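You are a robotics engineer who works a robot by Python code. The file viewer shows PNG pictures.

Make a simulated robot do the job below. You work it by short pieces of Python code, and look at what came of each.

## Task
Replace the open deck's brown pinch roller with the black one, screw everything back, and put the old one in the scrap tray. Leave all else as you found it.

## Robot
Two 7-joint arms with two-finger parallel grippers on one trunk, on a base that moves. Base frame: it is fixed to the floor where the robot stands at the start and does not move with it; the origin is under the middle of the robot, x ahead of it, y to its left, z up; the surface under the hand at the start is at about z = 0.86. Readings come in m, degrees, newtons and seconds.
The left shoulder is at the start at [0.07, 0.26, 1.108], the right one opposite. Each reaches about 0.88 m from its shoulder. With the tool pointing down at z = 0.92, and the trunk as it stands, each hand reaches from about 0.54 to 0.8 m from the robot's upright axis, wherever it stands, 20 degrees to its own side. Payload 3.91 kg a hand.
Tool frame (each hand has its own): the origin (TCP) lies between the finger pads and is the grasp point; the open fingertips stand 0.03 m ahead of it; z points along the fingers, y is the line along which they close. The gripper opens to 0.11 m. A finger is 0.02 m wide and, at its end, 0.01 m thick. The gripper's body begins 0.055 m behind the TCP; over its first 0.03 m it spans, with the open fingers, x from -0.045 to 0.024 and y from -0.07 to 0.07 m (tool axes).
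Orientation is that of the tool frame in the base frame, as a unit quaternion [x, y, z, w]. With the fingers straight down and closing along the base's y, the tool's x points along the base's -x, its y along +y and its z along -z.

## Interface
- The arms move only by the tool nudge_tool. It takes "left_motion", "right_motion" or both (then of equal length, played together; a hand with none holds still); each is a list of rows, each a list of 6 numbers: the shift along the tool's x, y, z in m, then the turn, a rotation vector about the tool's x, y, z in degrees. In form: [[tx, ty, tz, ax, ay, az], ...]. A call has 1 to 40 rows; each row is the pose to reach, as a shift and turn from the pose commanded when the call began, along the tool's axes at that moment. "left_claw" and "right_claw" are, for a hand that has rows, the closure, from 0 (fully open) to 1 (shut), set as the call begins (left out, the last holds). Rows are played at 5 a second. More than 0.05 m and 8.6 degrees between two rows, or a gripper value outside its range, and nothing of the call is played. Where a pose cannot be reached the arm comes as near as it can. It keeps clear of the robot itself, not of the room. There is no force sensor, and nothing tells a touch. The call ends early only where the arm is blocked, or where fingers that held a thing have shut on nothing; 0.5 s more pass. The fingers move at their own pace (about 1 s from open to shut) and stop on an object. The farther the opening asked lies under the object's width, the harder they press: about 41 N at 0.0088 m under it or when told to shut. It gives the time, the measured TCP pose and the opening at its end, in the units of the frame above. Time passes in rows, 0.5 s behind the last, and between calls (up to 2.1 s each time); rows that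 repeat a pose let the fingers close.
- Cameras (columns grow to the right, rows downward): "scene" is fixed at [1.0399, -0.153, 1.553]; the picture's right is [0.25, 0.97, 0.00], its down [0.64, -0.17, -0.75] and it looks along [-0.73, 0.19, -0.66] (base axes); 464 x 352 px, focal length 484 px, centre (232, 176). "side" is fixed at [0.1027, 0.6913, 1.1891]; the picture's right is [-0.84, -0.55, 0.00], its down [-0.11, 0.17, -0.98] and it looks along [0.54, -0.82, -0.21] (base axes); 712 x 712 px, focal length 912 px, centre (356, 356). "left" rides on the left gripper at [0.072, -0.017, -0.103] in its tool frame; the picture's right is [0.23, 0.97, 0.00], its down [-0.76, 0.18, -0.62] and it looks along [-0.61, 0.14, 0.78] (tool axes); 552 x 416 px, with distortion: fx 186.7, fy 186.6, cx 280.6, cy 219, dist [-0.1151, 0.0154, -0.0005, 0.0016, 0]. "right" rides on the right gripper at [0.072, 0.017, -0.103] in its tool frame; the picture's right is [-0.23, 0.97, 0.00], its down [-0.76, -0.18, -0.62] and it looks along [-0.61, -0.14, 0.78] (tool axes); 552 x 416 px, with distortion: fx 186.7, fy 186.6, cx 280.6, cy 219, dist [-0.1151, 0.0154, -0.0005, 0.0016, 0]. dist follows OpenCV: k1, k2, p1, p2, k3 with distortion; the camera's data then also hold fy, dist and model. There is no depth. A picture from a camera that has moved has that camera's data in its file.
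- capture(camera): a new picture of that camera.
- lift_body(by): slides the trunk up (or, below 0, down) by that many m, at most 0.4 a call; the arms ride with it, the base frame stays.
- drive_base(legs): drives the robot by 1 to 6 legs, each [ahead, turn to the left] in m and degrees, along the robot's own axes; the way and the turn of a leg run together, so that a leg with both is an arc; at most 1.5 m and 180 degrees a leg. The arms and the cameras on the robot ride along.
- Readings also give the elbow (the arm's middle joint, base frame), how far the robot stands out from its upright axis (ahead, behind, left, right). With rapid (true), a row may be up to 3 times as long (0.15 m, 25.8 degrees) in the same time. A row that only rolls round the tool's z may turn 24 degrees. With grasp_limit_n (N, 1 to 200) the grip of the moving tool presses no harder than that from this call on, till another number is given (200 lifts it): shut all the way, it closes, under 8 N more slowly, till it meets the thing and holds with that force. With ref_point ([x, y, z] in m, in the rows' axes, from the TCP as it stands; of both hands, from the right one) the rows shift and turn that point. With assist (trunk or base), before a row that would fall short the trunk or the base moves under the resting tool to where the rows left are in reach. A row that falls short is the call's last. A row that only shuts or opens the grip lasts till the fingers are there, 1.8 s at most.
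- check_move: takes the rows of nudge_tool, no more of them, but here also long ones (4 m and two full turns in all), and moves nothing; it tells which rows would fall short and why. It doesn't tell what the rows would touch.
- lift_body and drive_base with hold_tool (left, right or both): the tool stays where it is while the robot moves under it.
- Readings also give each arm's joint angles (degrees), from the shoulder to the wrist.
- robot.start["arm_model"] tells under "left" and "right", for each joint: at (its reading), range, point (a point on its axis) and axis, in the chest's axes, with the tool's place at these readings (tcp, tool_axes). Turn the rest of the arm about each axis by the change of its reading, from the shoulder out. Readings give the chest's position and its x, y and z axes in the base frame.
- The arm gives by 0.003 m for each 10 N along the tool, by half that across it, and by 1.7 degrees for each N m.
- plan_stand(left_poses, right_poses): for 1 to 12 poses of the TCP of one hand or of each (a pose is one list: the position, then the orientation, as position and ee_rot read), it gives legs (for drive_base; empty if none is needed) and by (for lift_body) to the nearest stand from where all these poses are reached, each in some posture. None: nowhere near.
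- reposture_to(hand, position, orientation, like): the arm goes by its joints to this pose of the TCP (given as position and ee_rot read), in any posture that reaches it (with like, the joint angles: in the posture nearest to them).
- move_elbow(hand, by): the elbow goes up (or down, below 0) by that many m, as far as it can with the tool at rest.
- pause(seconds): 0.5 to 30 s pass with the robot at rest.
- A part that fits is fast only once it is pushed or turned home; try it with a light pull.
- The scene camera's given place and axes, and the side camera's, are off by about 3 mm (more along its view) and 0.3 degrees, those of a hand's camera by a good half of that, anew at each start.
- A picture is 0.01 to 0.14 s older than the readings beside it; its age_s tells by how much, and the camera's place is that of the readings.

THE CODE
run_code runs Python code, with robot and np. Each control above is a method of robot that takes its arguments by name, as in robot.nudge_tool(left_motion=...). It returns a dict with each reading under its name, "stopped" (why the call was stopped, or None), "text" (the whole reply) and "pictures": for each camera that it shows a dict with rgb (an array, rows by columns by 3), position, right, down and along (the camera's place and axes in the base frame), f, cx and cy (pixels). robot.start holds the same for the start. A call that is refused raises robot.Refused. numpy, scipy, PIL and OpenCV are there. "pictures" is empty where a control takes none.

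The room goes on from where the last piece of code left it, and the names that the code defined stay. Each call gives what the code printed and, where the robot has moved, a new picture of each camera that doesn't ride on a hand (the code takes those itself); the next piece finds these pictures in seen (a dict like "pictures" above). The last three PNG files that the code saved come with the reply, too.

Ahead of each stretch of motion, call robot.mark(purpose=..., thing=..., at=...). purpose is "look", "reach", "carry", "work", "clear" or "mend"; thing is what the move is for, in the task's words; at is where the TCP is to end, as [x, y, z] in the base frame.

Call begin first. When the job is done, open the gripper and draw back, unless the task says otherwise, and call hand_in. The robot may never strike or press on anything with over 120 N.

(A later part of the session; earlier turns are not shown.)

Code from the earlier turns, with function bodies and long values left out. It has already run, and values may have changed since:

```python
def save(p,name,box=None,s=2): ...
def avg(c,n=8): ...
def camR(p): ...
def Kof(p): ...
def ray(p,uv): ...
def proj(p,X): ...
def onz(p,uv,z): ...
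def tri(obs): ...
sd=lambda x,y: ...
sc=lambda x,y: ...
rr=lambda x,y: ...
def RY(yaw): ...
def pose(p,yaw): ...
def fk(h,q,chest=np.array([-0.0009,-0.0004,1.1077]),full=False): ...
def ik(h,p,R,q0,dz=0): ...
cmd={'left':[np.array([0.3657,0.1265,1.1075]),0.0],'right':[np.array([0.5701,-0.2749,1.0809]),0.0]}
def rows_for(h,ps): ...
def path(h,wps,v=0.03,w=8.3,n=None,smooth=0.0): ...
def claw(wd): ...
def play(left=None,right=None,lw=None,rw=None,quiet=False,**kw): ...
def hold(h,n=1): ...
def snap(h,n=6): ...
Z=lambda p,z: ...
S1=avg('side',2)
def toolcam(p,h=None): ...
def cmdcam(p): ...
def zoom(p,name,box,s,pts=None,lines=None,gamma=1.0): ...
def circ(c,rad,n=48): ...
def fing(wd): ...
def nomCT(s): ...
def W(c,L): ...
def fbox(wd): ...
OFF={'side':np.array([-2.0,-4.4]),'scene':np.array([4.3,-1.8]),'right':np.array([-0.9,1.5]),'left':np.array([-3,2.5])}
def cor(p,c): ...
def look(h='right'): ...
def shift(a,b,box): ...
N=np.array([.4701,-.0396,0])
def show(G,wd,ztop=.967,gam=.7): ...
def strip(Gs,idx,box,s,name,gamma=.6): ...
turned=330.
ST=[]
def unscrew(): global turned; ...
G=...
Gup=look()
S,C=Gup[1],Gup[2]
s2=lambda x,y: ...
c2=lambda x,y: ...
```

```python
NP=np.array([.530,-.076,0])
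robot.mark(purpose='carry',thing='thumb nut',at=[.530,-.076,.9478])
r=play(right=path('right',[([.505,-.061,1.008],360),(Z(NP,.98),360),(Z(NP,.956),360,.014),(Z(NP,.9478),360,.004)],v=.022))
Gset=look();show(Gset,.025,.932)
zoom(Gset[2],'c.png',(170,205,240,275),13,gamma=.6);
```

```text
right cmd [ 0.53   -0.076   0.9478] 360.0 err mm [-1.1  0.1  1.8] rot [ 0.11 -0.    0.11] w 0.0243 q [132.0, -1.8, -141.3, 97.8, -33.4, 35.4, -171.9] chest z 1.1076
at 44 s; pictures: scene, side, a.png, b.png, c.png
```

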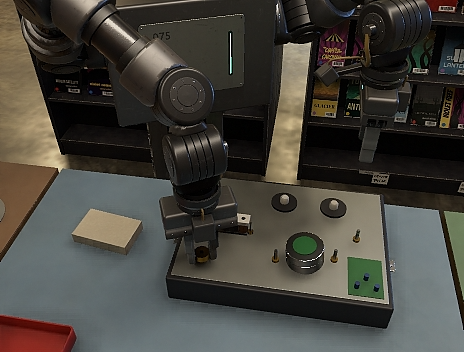

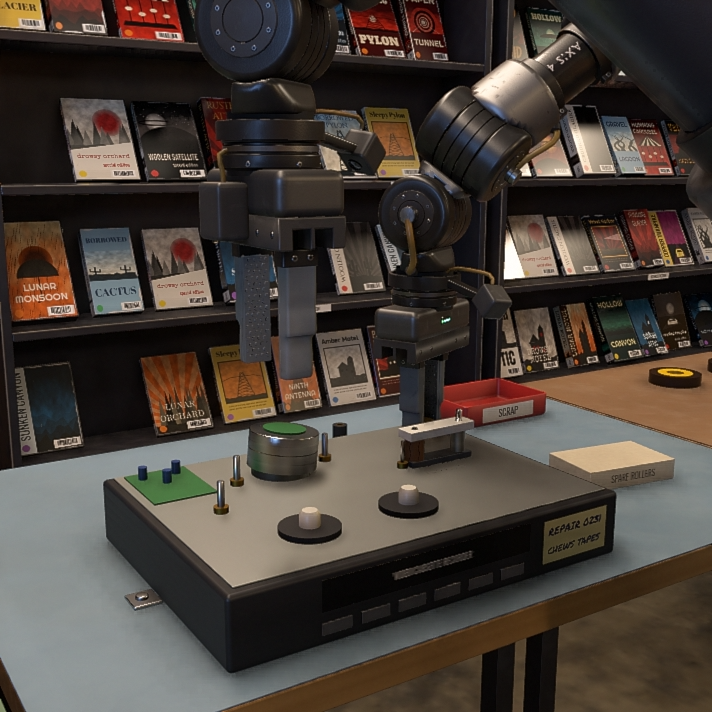

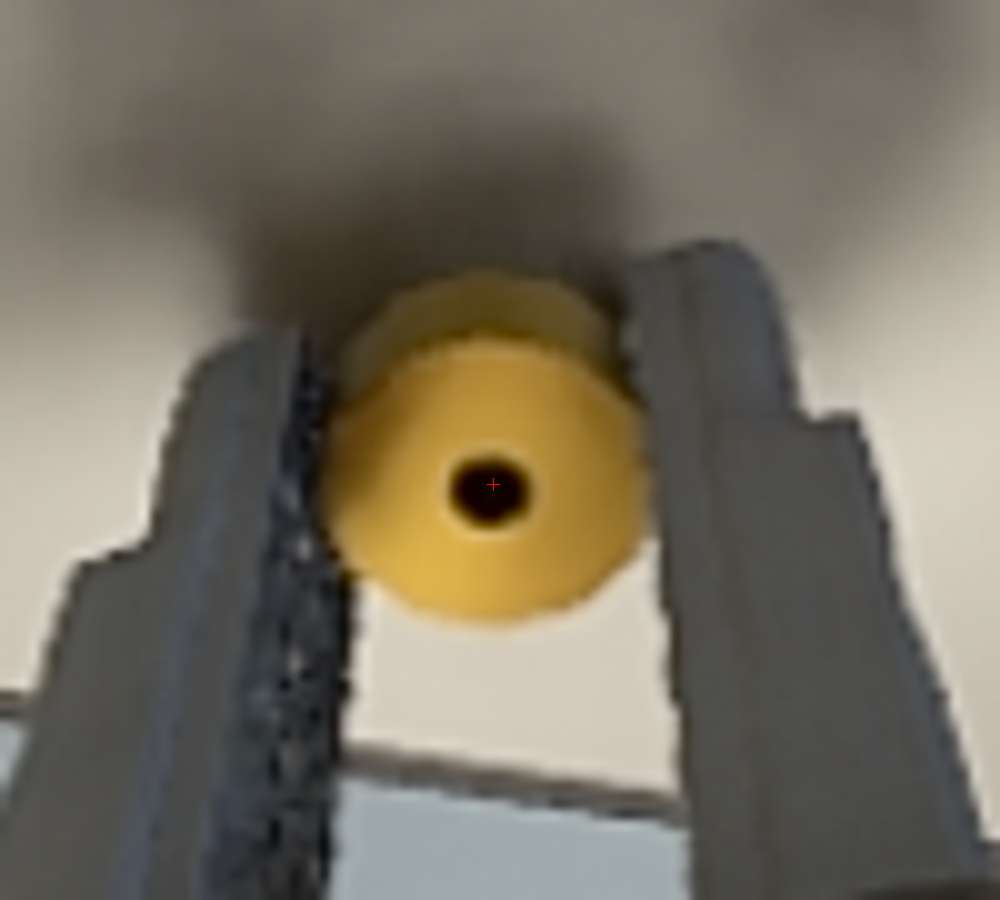

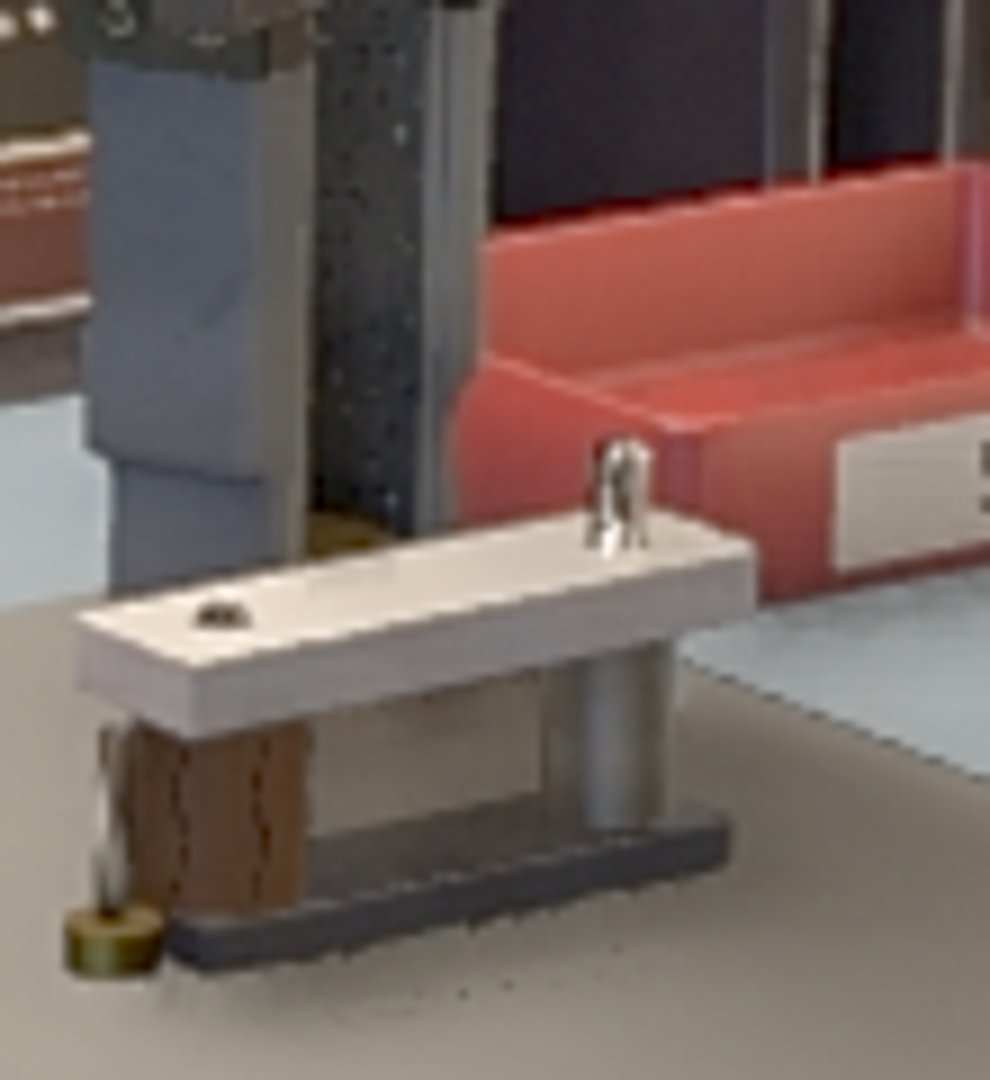

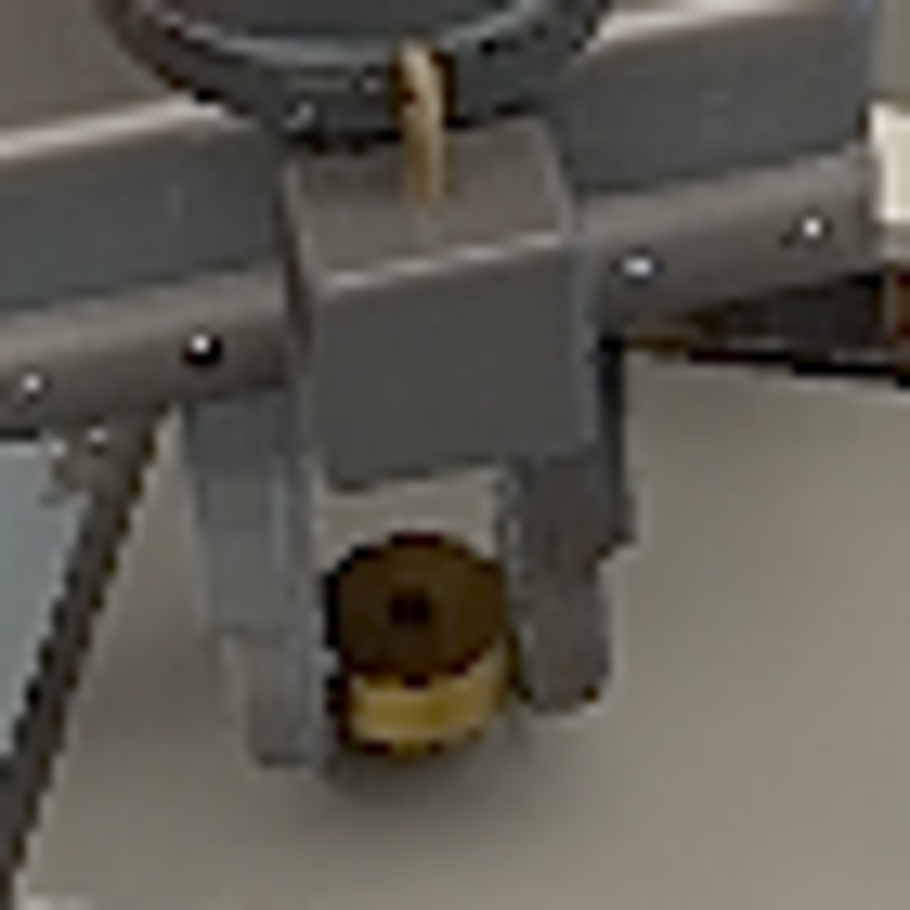

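```python
YR=245.5;YL=65.5
robot.mark(purpose='clear',thing='thumb nut',at=[.56,-.22,1.03])
r=play(right=hold('right')+[(Z(NP,.96),359),(Z(NP,.98),354)]+[(np.array([.53,-.076,.98])+(np.array([.56,-.22,1.03])-[.53,-.076,.98])*t,354+(YR-354)*t) for t in np.linspace(0,1,14)[1:]],rw=0.036)
Rw=snap('right')
PL=np.array([.4813,-.0174,0])
robot.mark(purpose='reach',thing='plate over the pinch roller',at=[.4813,-.0174,1.0])
r=play(left=path('left',[([.481,.03,1.045],YL),([.4813,-.01,1.02],YL,.025),(Z(PL,1.0),YL,.015)],v=.035),lw=0.036)
P0=look('left');show(P0,.036,.951)
zoom(cor(toolcam(P0[0]),'left'),'a.png',(230,130,330,240),9,lines=fing(.036),pts=[[0,0,.048],[.0245,0,.048],[-.0245,0,.048]],gamma=1.2)
zoom(P0[1],'b.png',(380,360,490,480),9,lines=W(cmd['left'],fbox(.036)),gamma=.6)
zoom(P0[2],'c.png',(185,180,265,270),11,lines=W(cmd['left'],fbox(.036)),gamma=.6);
```

```text
right cmd [ 0.56 -0.22  1.03] 245.5 err mm [-0.1 -1.3  1.3] rot [ 0.32 -0.07 -0.15] w 0.0357 q [130.1, 20.5, -125.8, 90.5, -70.0, 37.0, -90.7] chest z 1.1078
left cmd [ 0.4813 -0.0174  1.    ] 65.5 err mm [-0.1  0.8  1.5] rot [-0.03  0.25 -0.15] w 0.0365 q [125.5, -3.5, -110.8, 92.1, -65.3, 34.8, -108.0] chest z 1.1078
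at 50 s; pictures: scene, side, a.png, b.png, c.png
```

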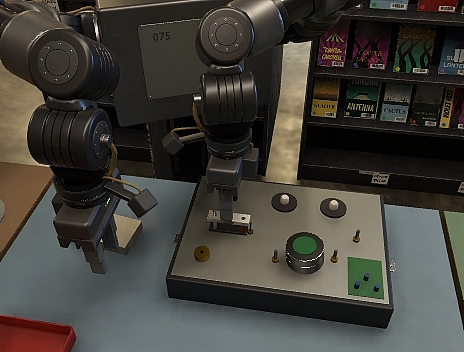

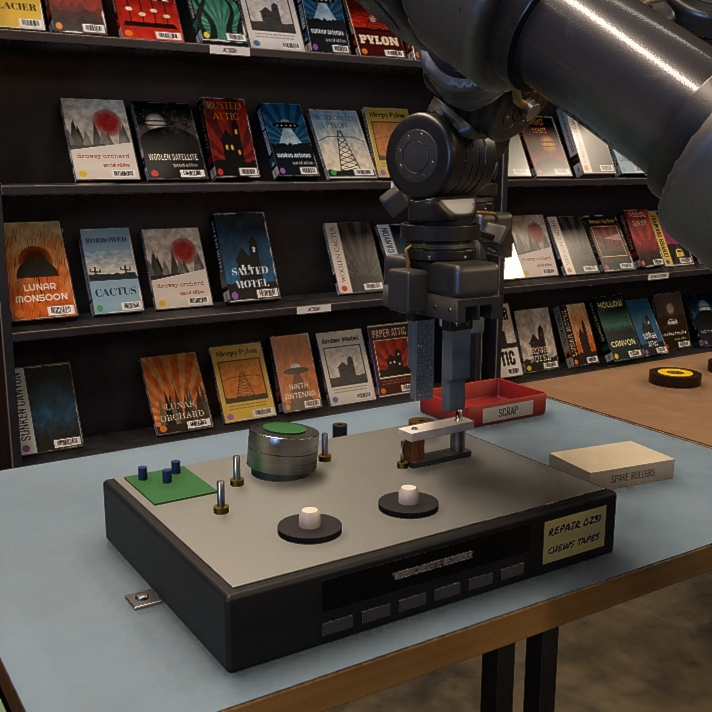

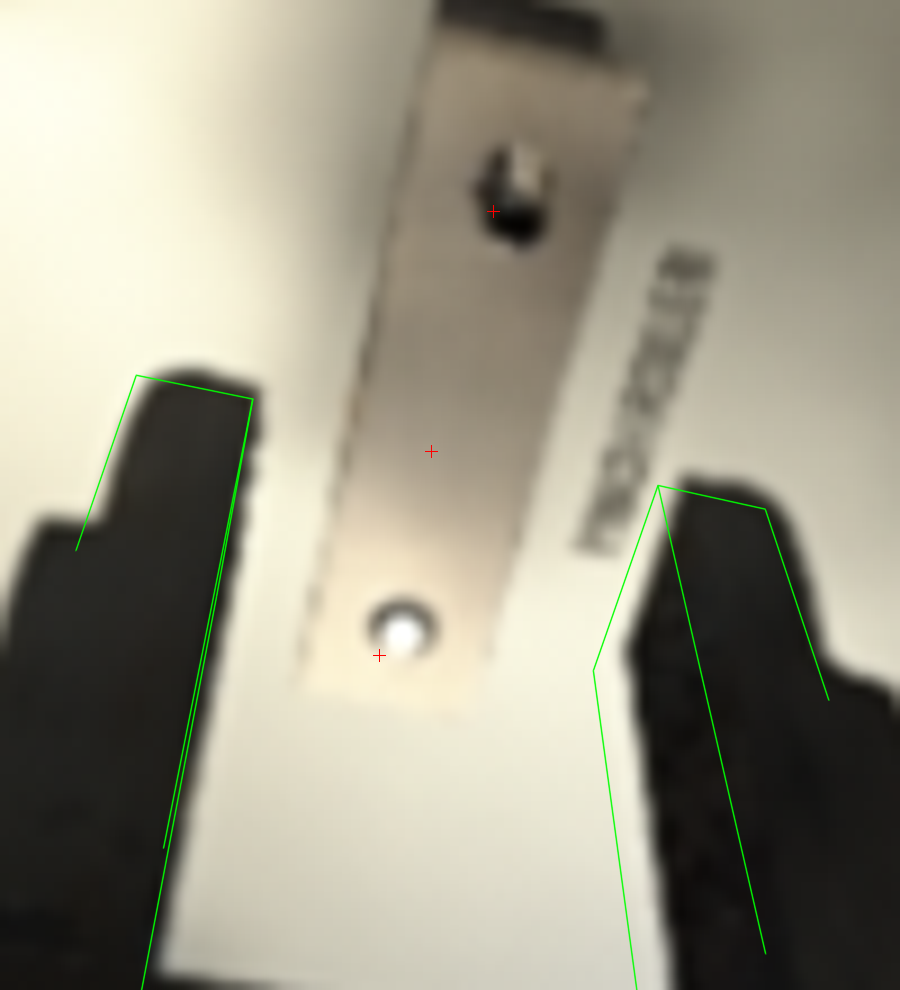

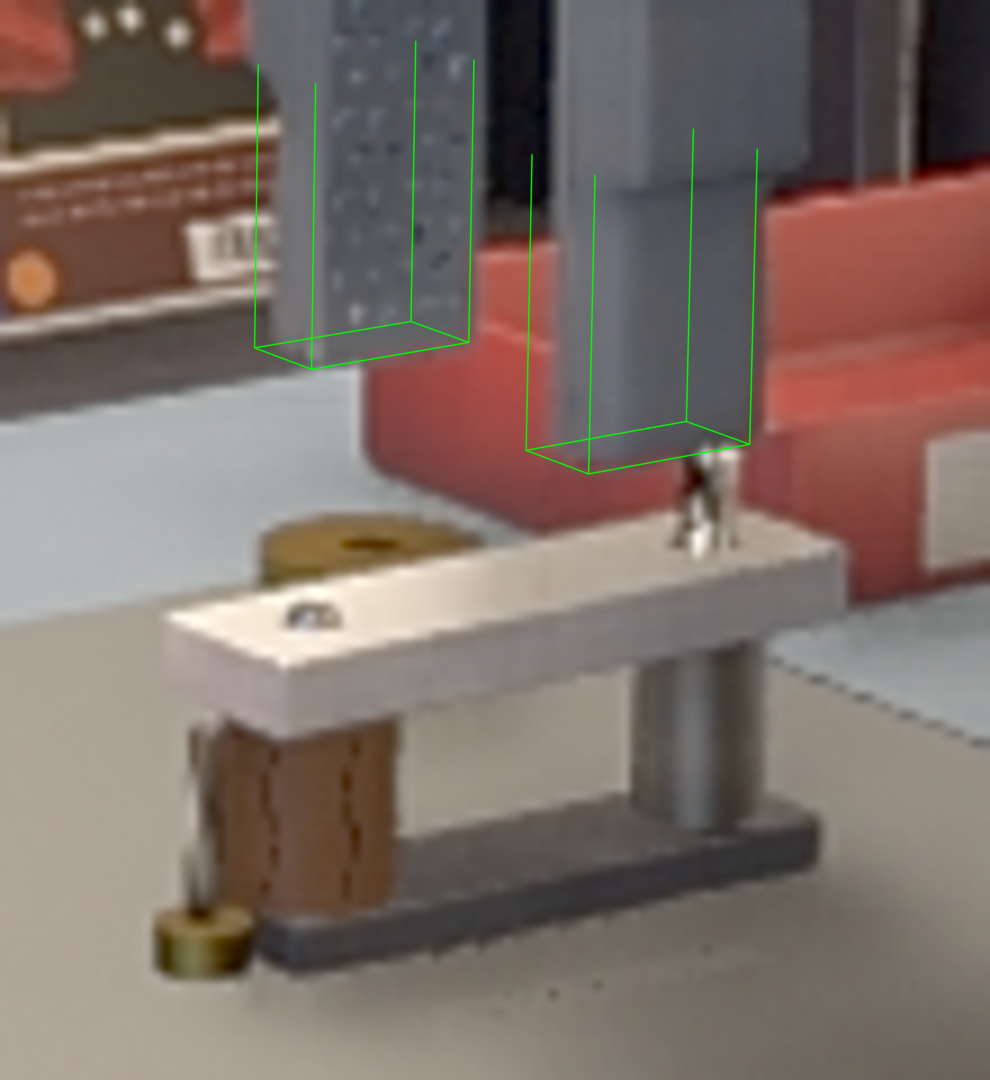

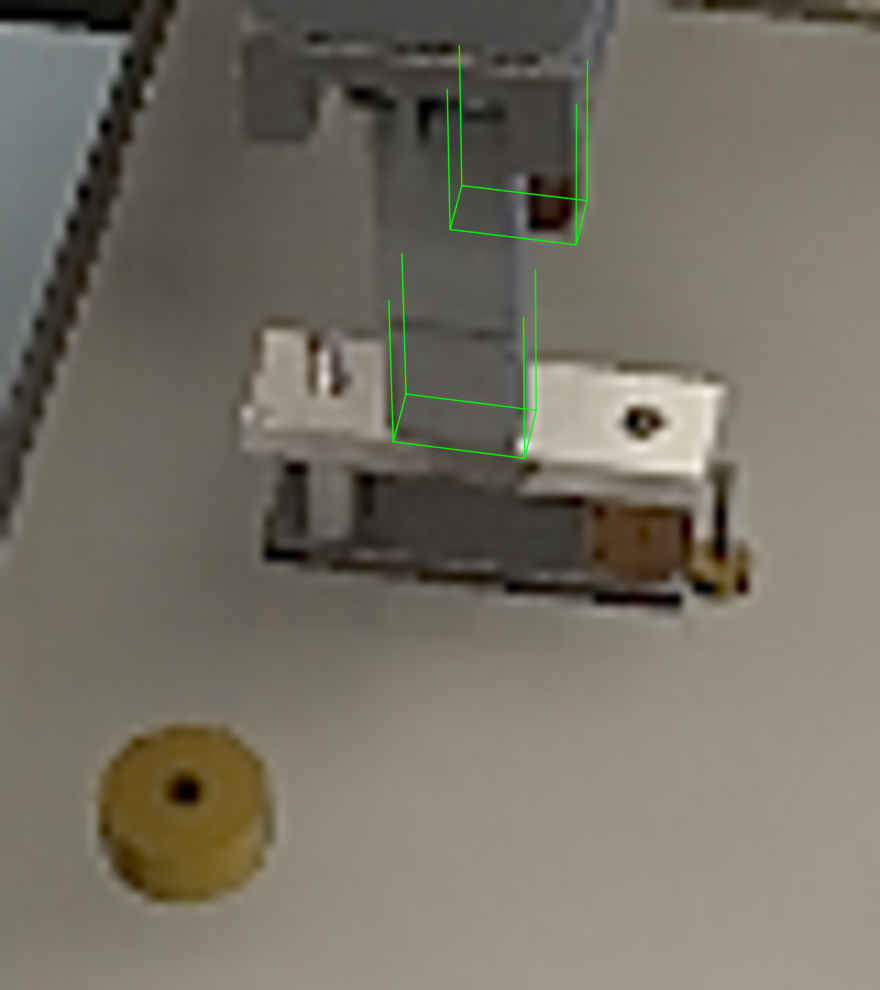

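```python
OFF['left']=np.array([-1.0,0.7])
robot.mark(purpose='reach',thing='plate over the pinch roller',at=[.4813,-.0174,.970])
r=play(left=path('left',[(Z(PL,.970),YL)],v=.011),lw=0.030)
P1=look('left')
zoom(cor(toolcam(P1[0]),'left'),'a.png',(230,130,330,240),9,lines=fing(.030)+[np.array([[.035,.01,.02],[.035,-.01,.02],[-.035,-.01,.02],[-.035,.01,.02],[.035,.01,.02]])],pts=[[0,0,.02],[.0245,0,.02],[-.0245,0,.02]],gamma=1.)
zoom(P1[1],'b.png',(380,360,490,480),9,lines=W(cmd['left'],fbox(.030)),gamma=.6)
save(Rw,'c.png')
```

```text
left cmd [ 0.4813 -0.0174  0.97  ] 65.5 err mm [ 0.4 -2.5 -0.7] rot [-0.06  0.1   0.  ] w 0.0304 q [122.1, -3.8, -111.7, 93.3, -63.9, 30.7, -106.3] chest z 1.1078
at 51 s; pictures: scene, side, a.png, b.png, c.png
```

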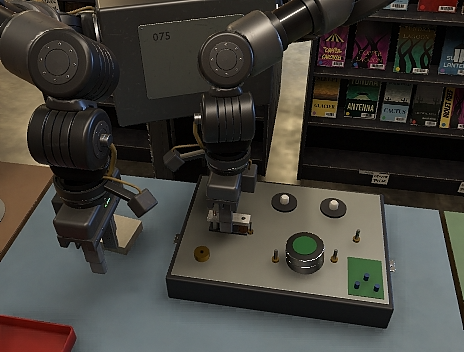

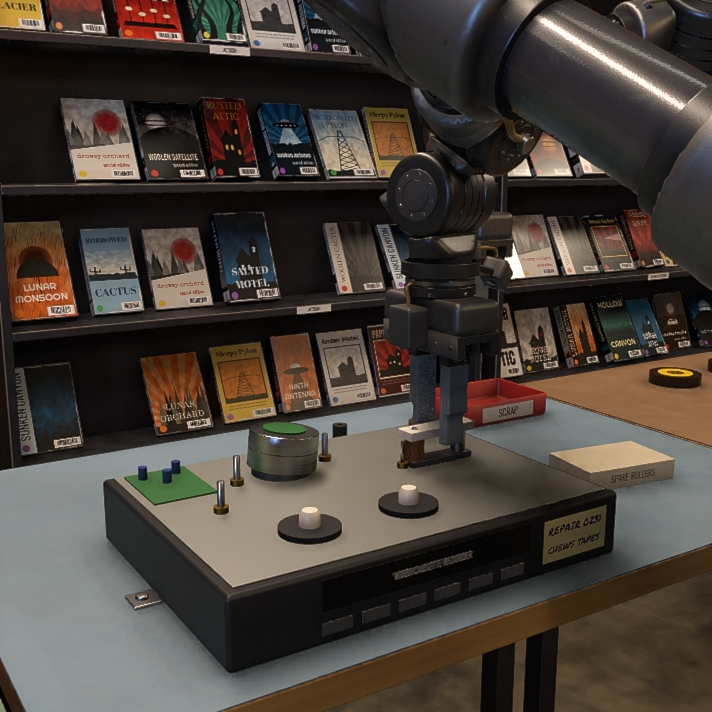

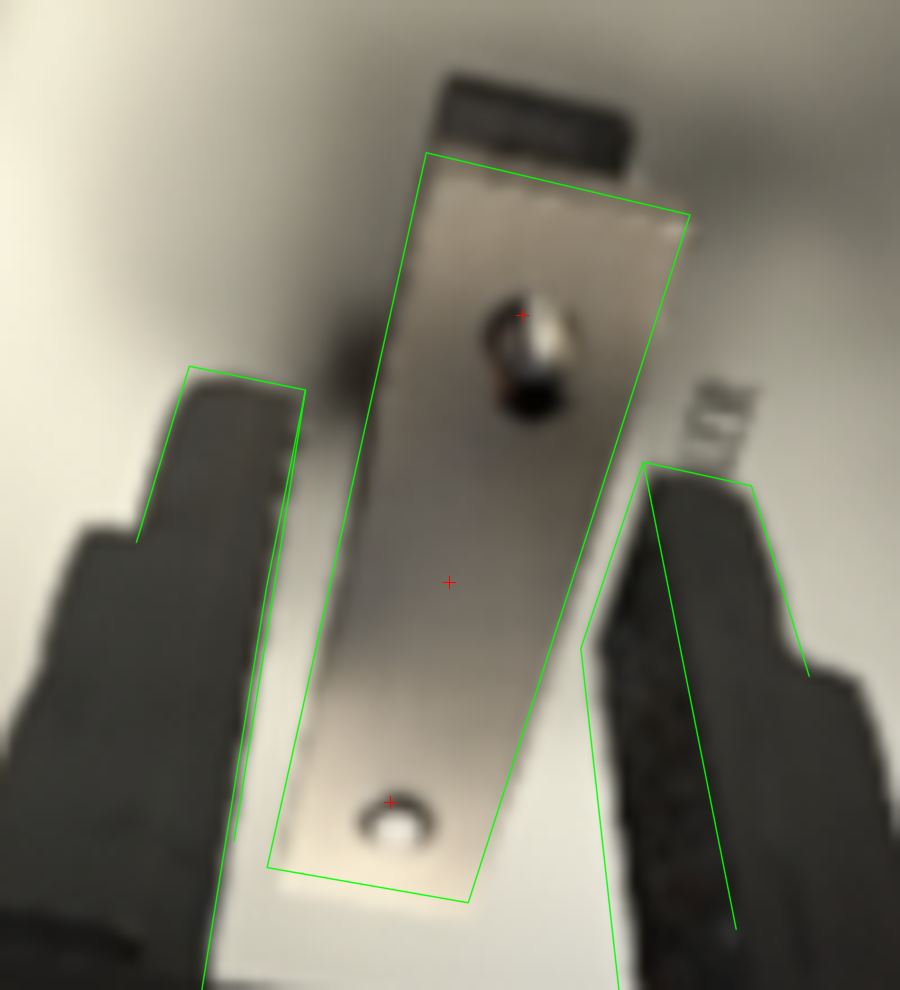

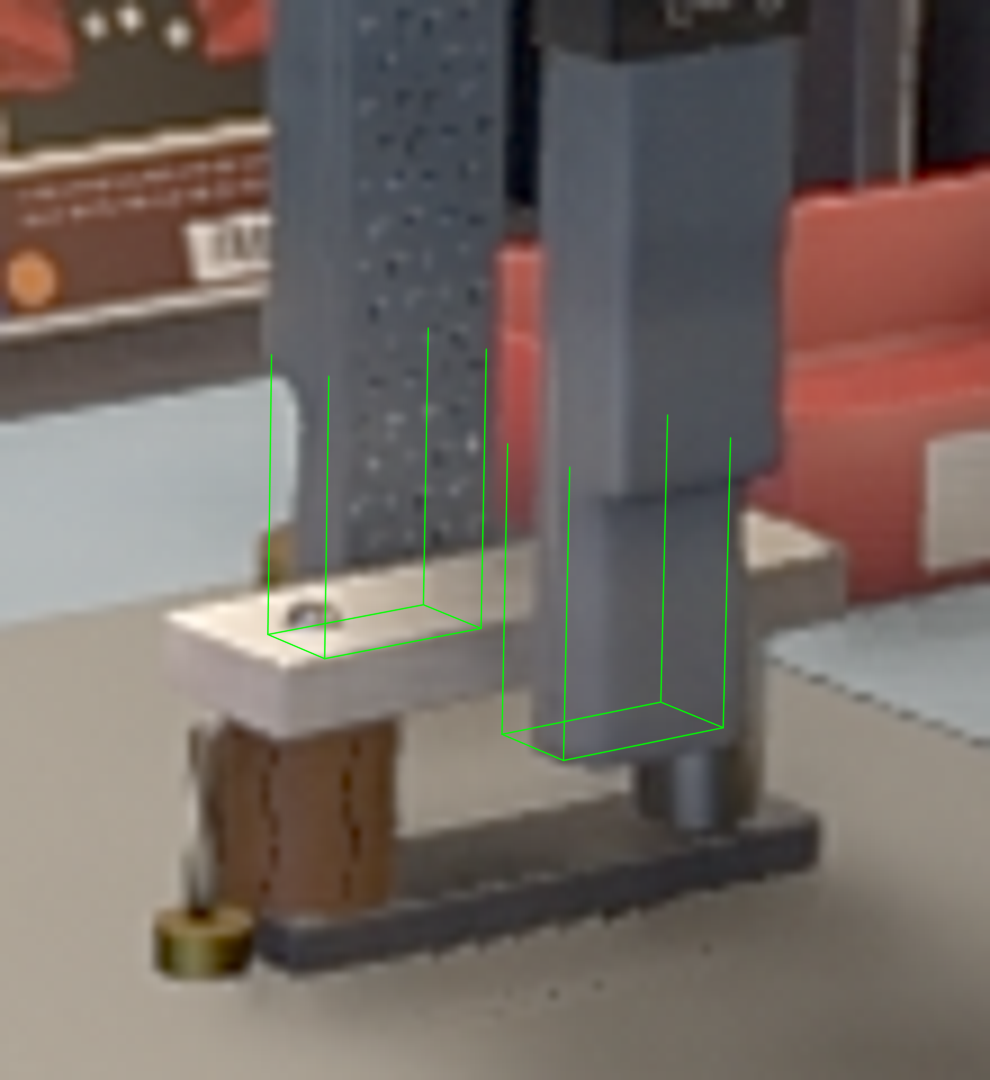

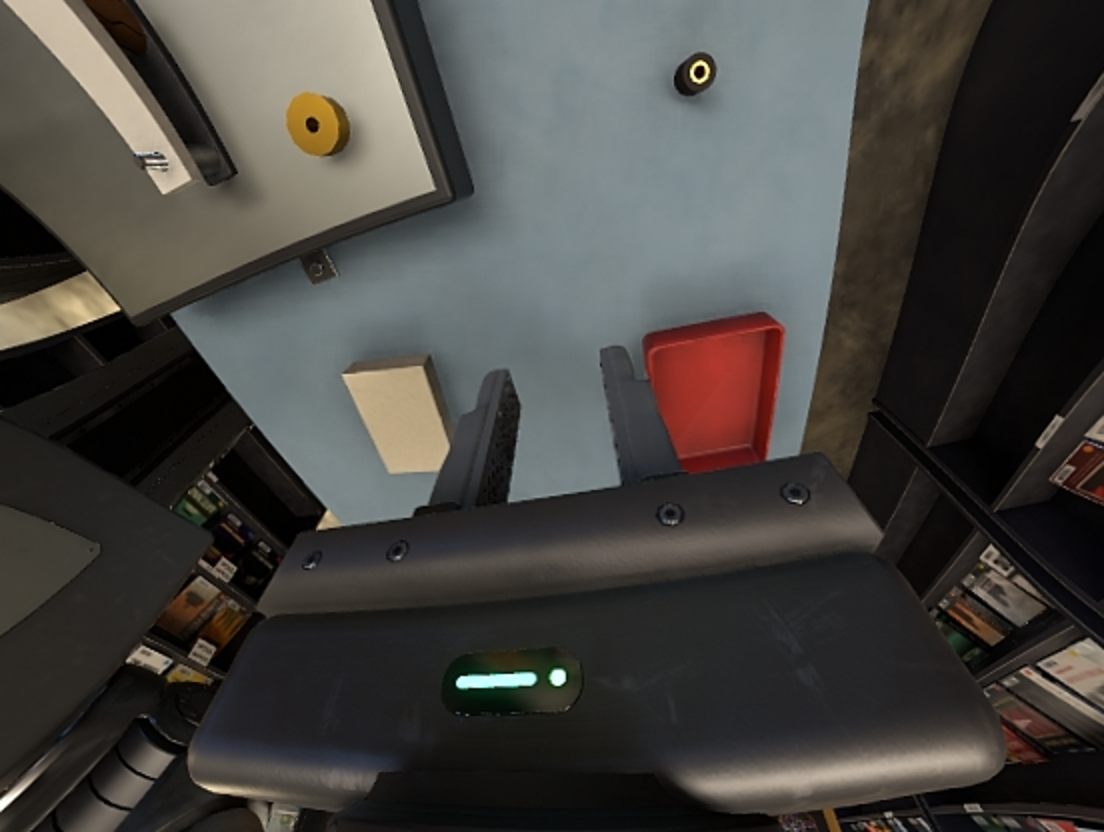

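```python
PL=np.array([.4809,-.0172,0])
r=play(left=[(Z(PL,.970),YL)]*2,lw=0.0,grasp_limit_n=25)
P2=look('left');rP2=r
robot.mark(purpose='carry',thing='plate over the pinch roller',at=[.4809,-.0172,.992])
r=play(left=path('left',[(Z(PL,.992),YL)],v=.0045))
P3=look('left');rP3=r
strip([P2,P3],0,(245,125,325,240),8,'a.png',gamma=1)
strip([P2,P3],1,(390,380,485,475),7,'b.png')
```

```text
left cmd [ 0.4809 -0.0172  0.97  ] 65.5 err mm [ 0.3 -2.6 -0.8] rot [-0.06  0.1   0.  ] w 0.0191 q [122.1, -3.8, -111.6, 93.5, -64.0, 30.6, -106.2] chest z 1.1078
left cmd [ 0.4809 -0.0172  0.992 ] 65.5 err mm [ 0.3 -1.2 -0.2] rot [-0.06  0.1   0.16] w 0.0191 q [124.4, -3.7, -110.8, 92.5, -65.1, 33.4, -107.2] chest z 1.1078
at 54 s; pictures: scene, side, a.png, b.png
```

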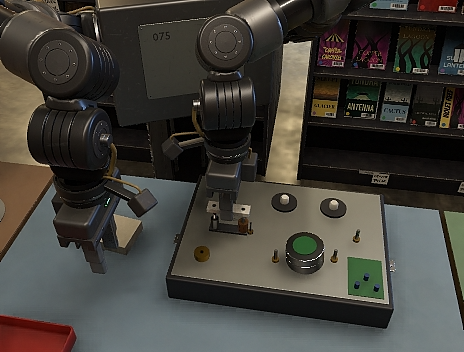

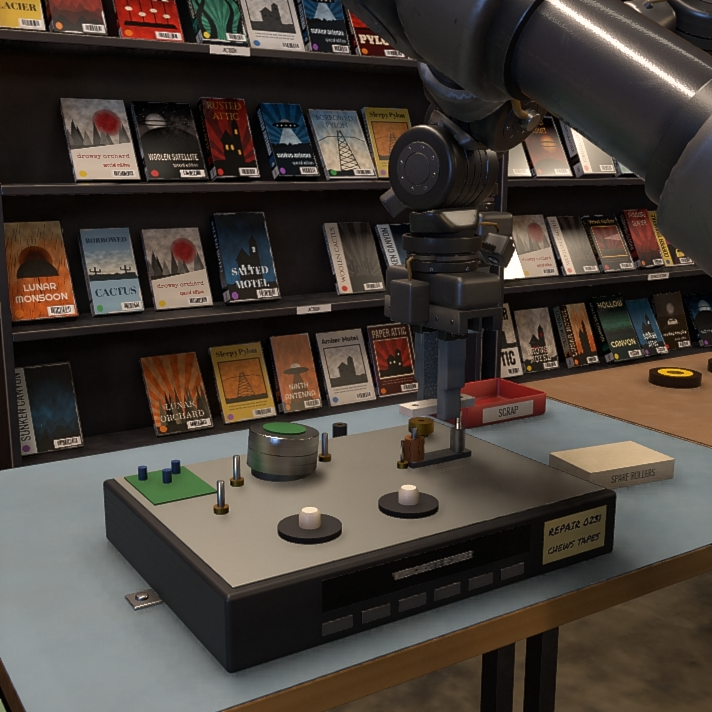

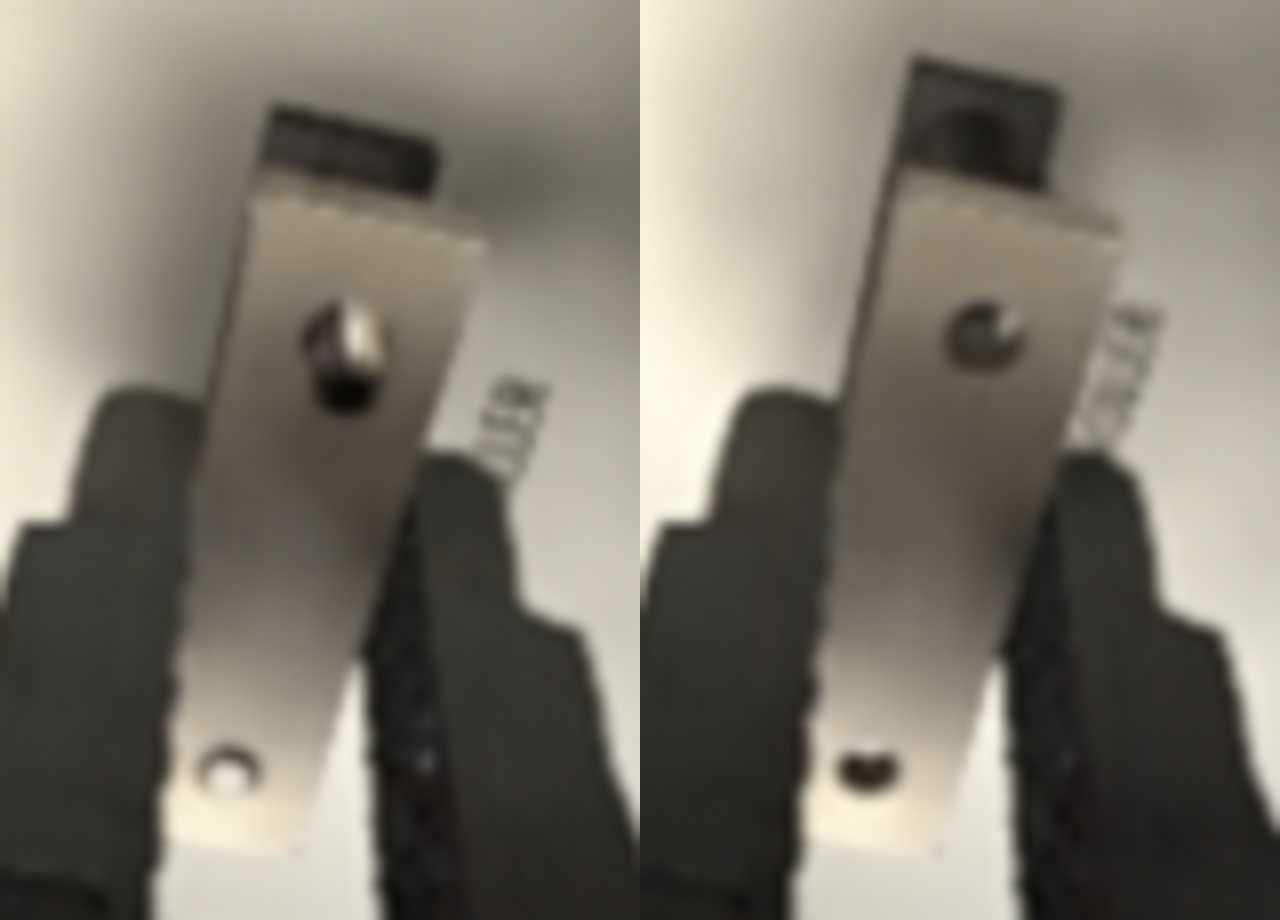

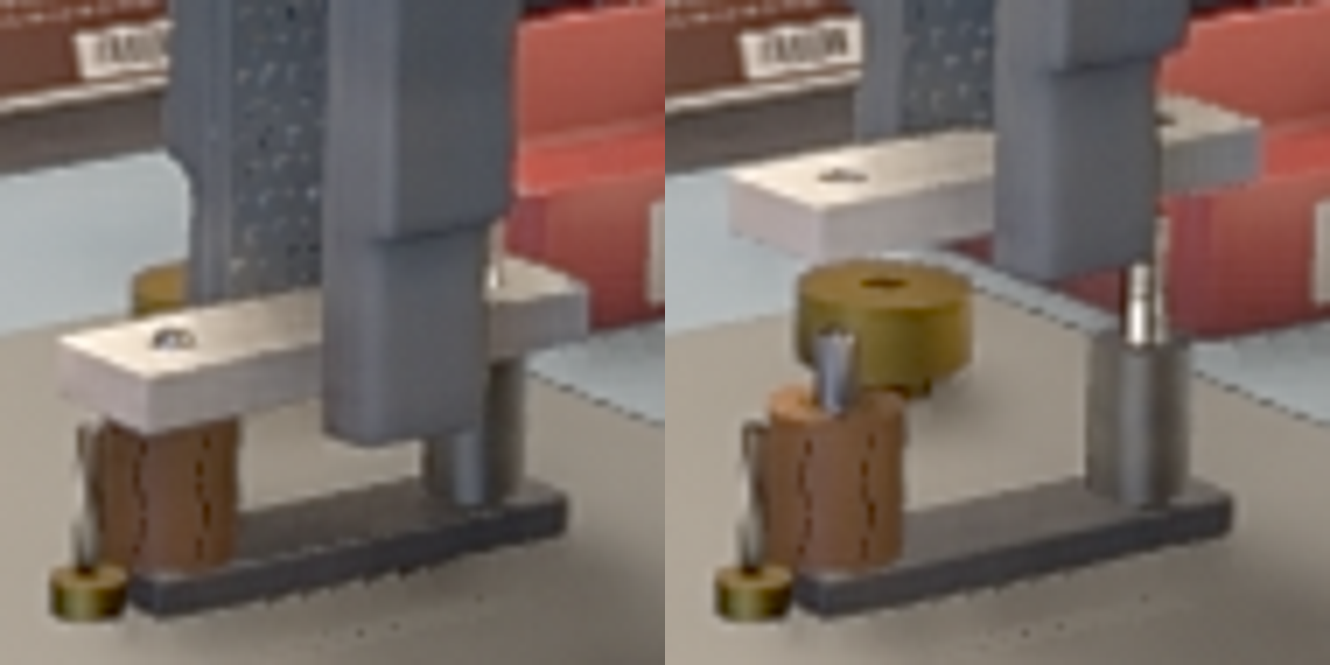

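```python
robot.mark(purpose='carry',thing='plate over the pinch roller',at=[.49,.25,1.08])
r=play(left=path('left',[([.481,-.005,1.025],YL,.02),([.49,.25,1.08],YL)],v=.035))
PN=np.array([.4906,.0046,0])
robot.mark(purpose='reach',thing='brown pinch roller',at=[.4906,.0046,.985])
r=play(right=path('right',[([.50,-.025,1.025],YR),([.4915,.002,1.005],YR,.02),(Z(PN,.985),YR,.012)],v=.035),rw=0.032)
B0=look()
def showR(G,wd,ztop,rad=.009,gam=.7,sb=(375,380,475,480),cb=(205,190,275,260)):
    dz=G[0]['cmd'][0][2]-ztop
    zoom(cor(toolcam(G[0]),'right'),'a.png',(240,150,320,230),12,lines=fing(wd)+[circ([0,0,dz],rad)],pts=[[0,0,dz]],gamma=gam)
    zoom(G[1],'b.png',sb,10,gamma=.6)
    zoom(G[2],'c.png',cb,12,gamma=.6)
showR(B0,.032,.943)
```

```text
left cmd [0.49 0.25 1.08] 65.5 err mm [-0.2  2.  -1.9] rot [-0.16  0.03  0.  ] w 0.0191 q [140.1, 29.0, -123.3, 105.7, -73.2, 39.5, -134.8] chest z 1.1073
right cmd [0.4906 0.0046 0.985 ] 245.5 err mm [ 1.   1.9 -0.3] rot [0.1  0.06 0.  ] w 0.0316 q [122.9, -2.4, -110.8, 91.7, -66.7, 32.2, -60.8] chest z 1.1074
at 59 s; pictures: scene, side, a.png, b.png, c.png
```

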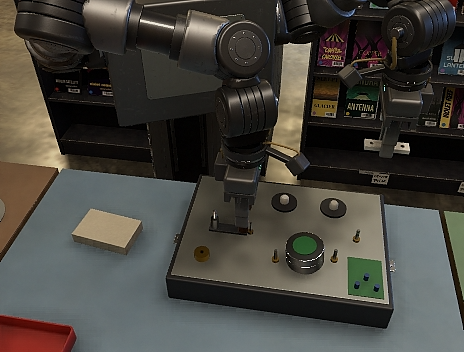

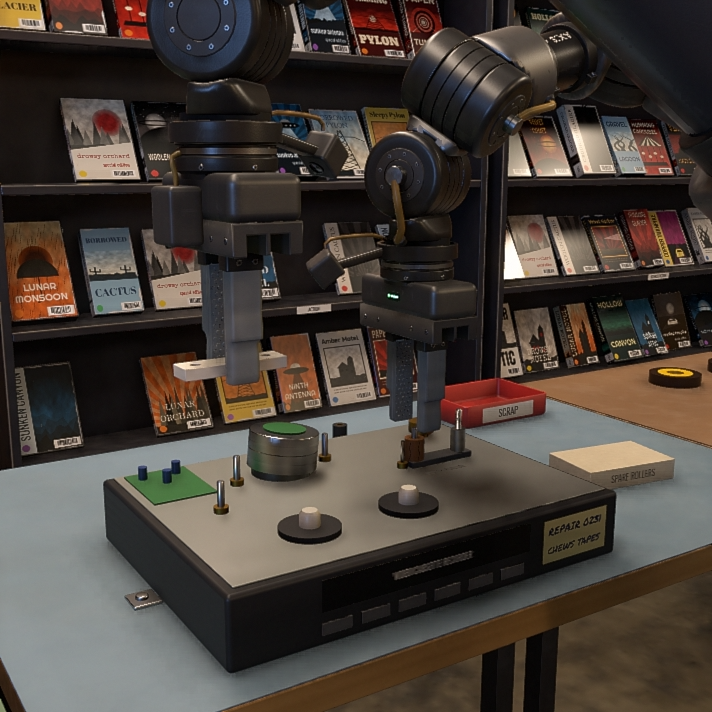

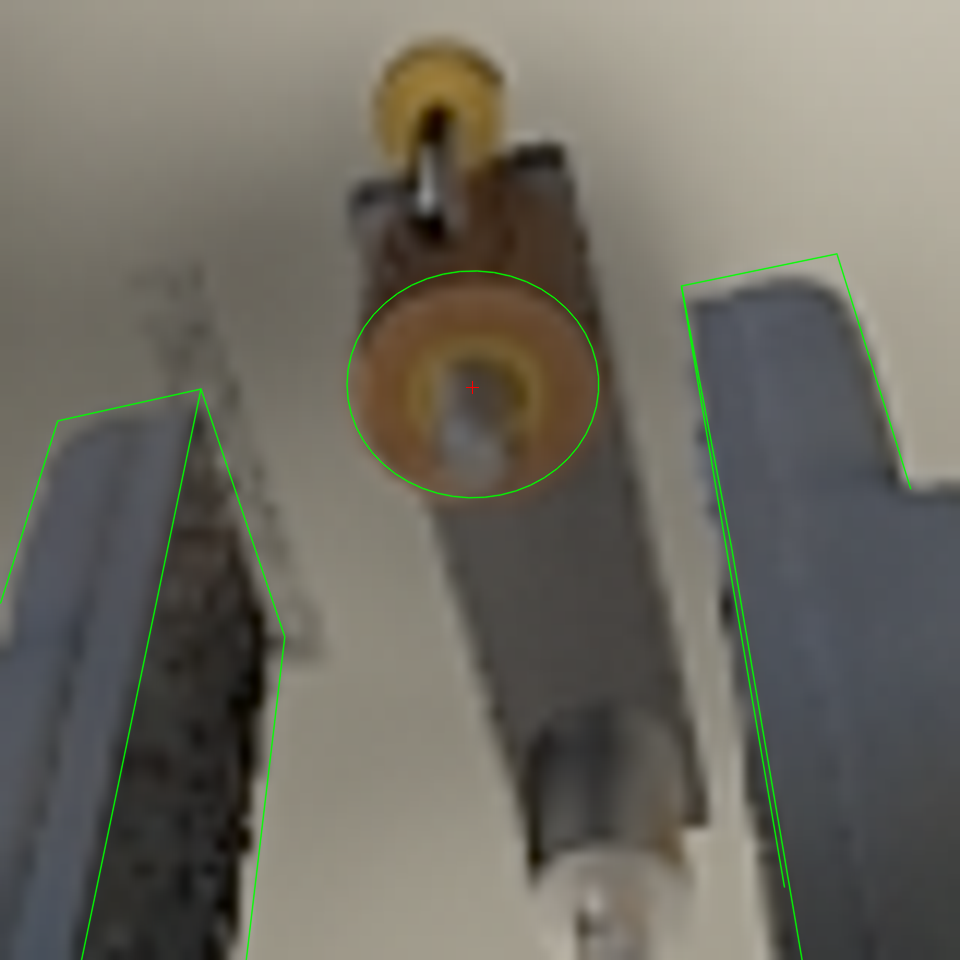

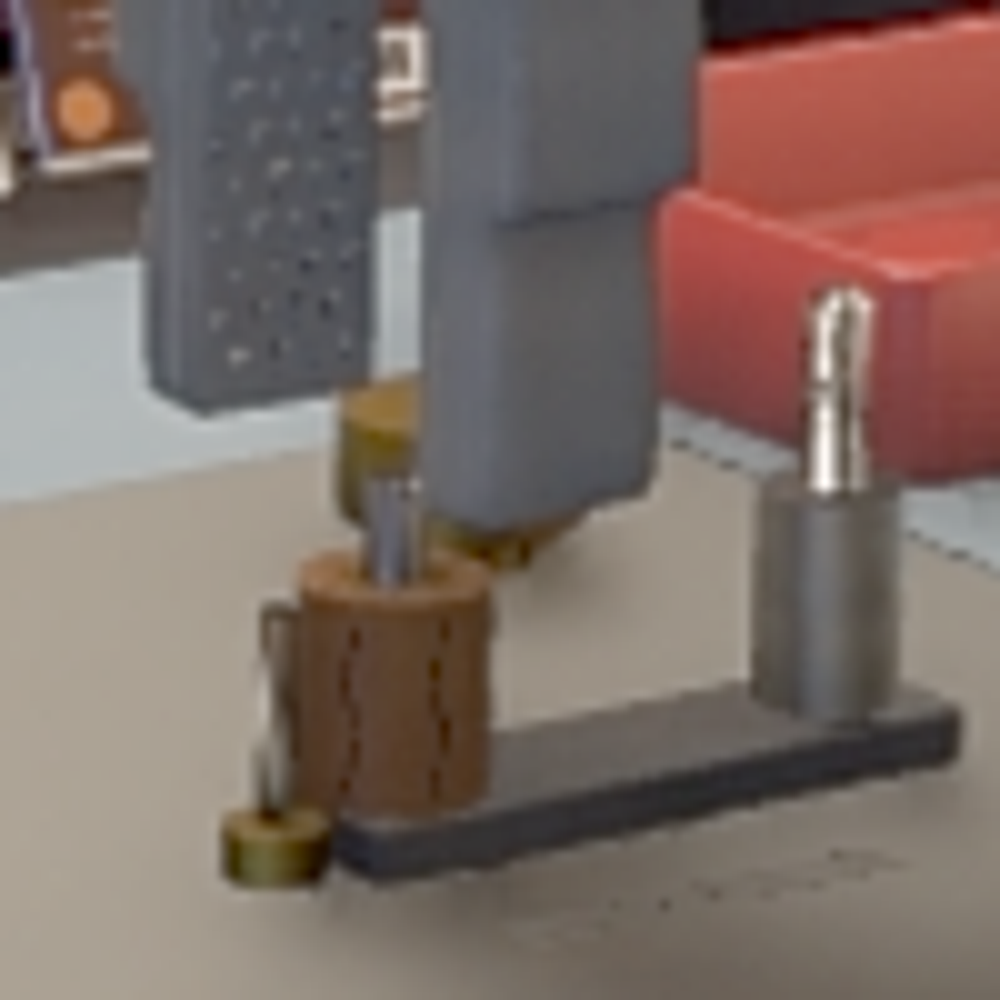

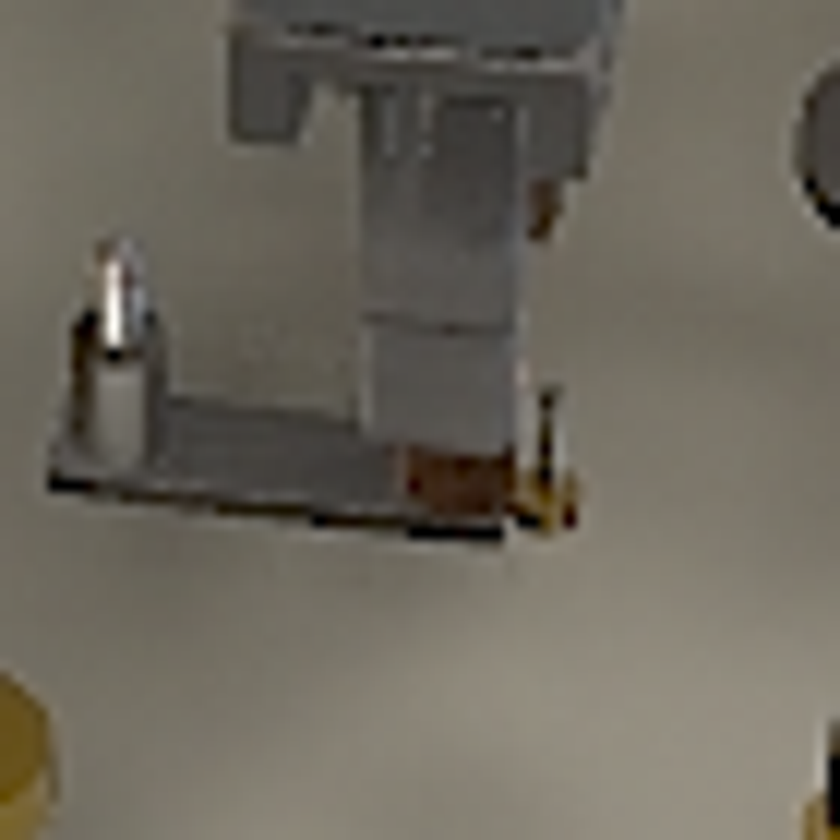

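```python
PN=np.array([.4905,.0043,0])
robot.mark(purpose='reach',thing='brown pinch roller',at=[.4905,.0043,.960])
r=play(right=path('right',[(Z(PN,.960),YR)],v=.009),rw=0.028)
B1=look();showR(B1,.028,.942)
```

```text
right cmd [0.4905 0.0043 0.96  ] 245.5 err mm [ 0.1  0.  -0.9] rot [0.1  0.06 0.  ] w 0.0276 q [120.2, -2.3, -111.4, 93.1, -65.6, 28.9, -59.7] chest z 1.1074
at 60 s; pictures: scene, side, a.png, b.png, c.png
```

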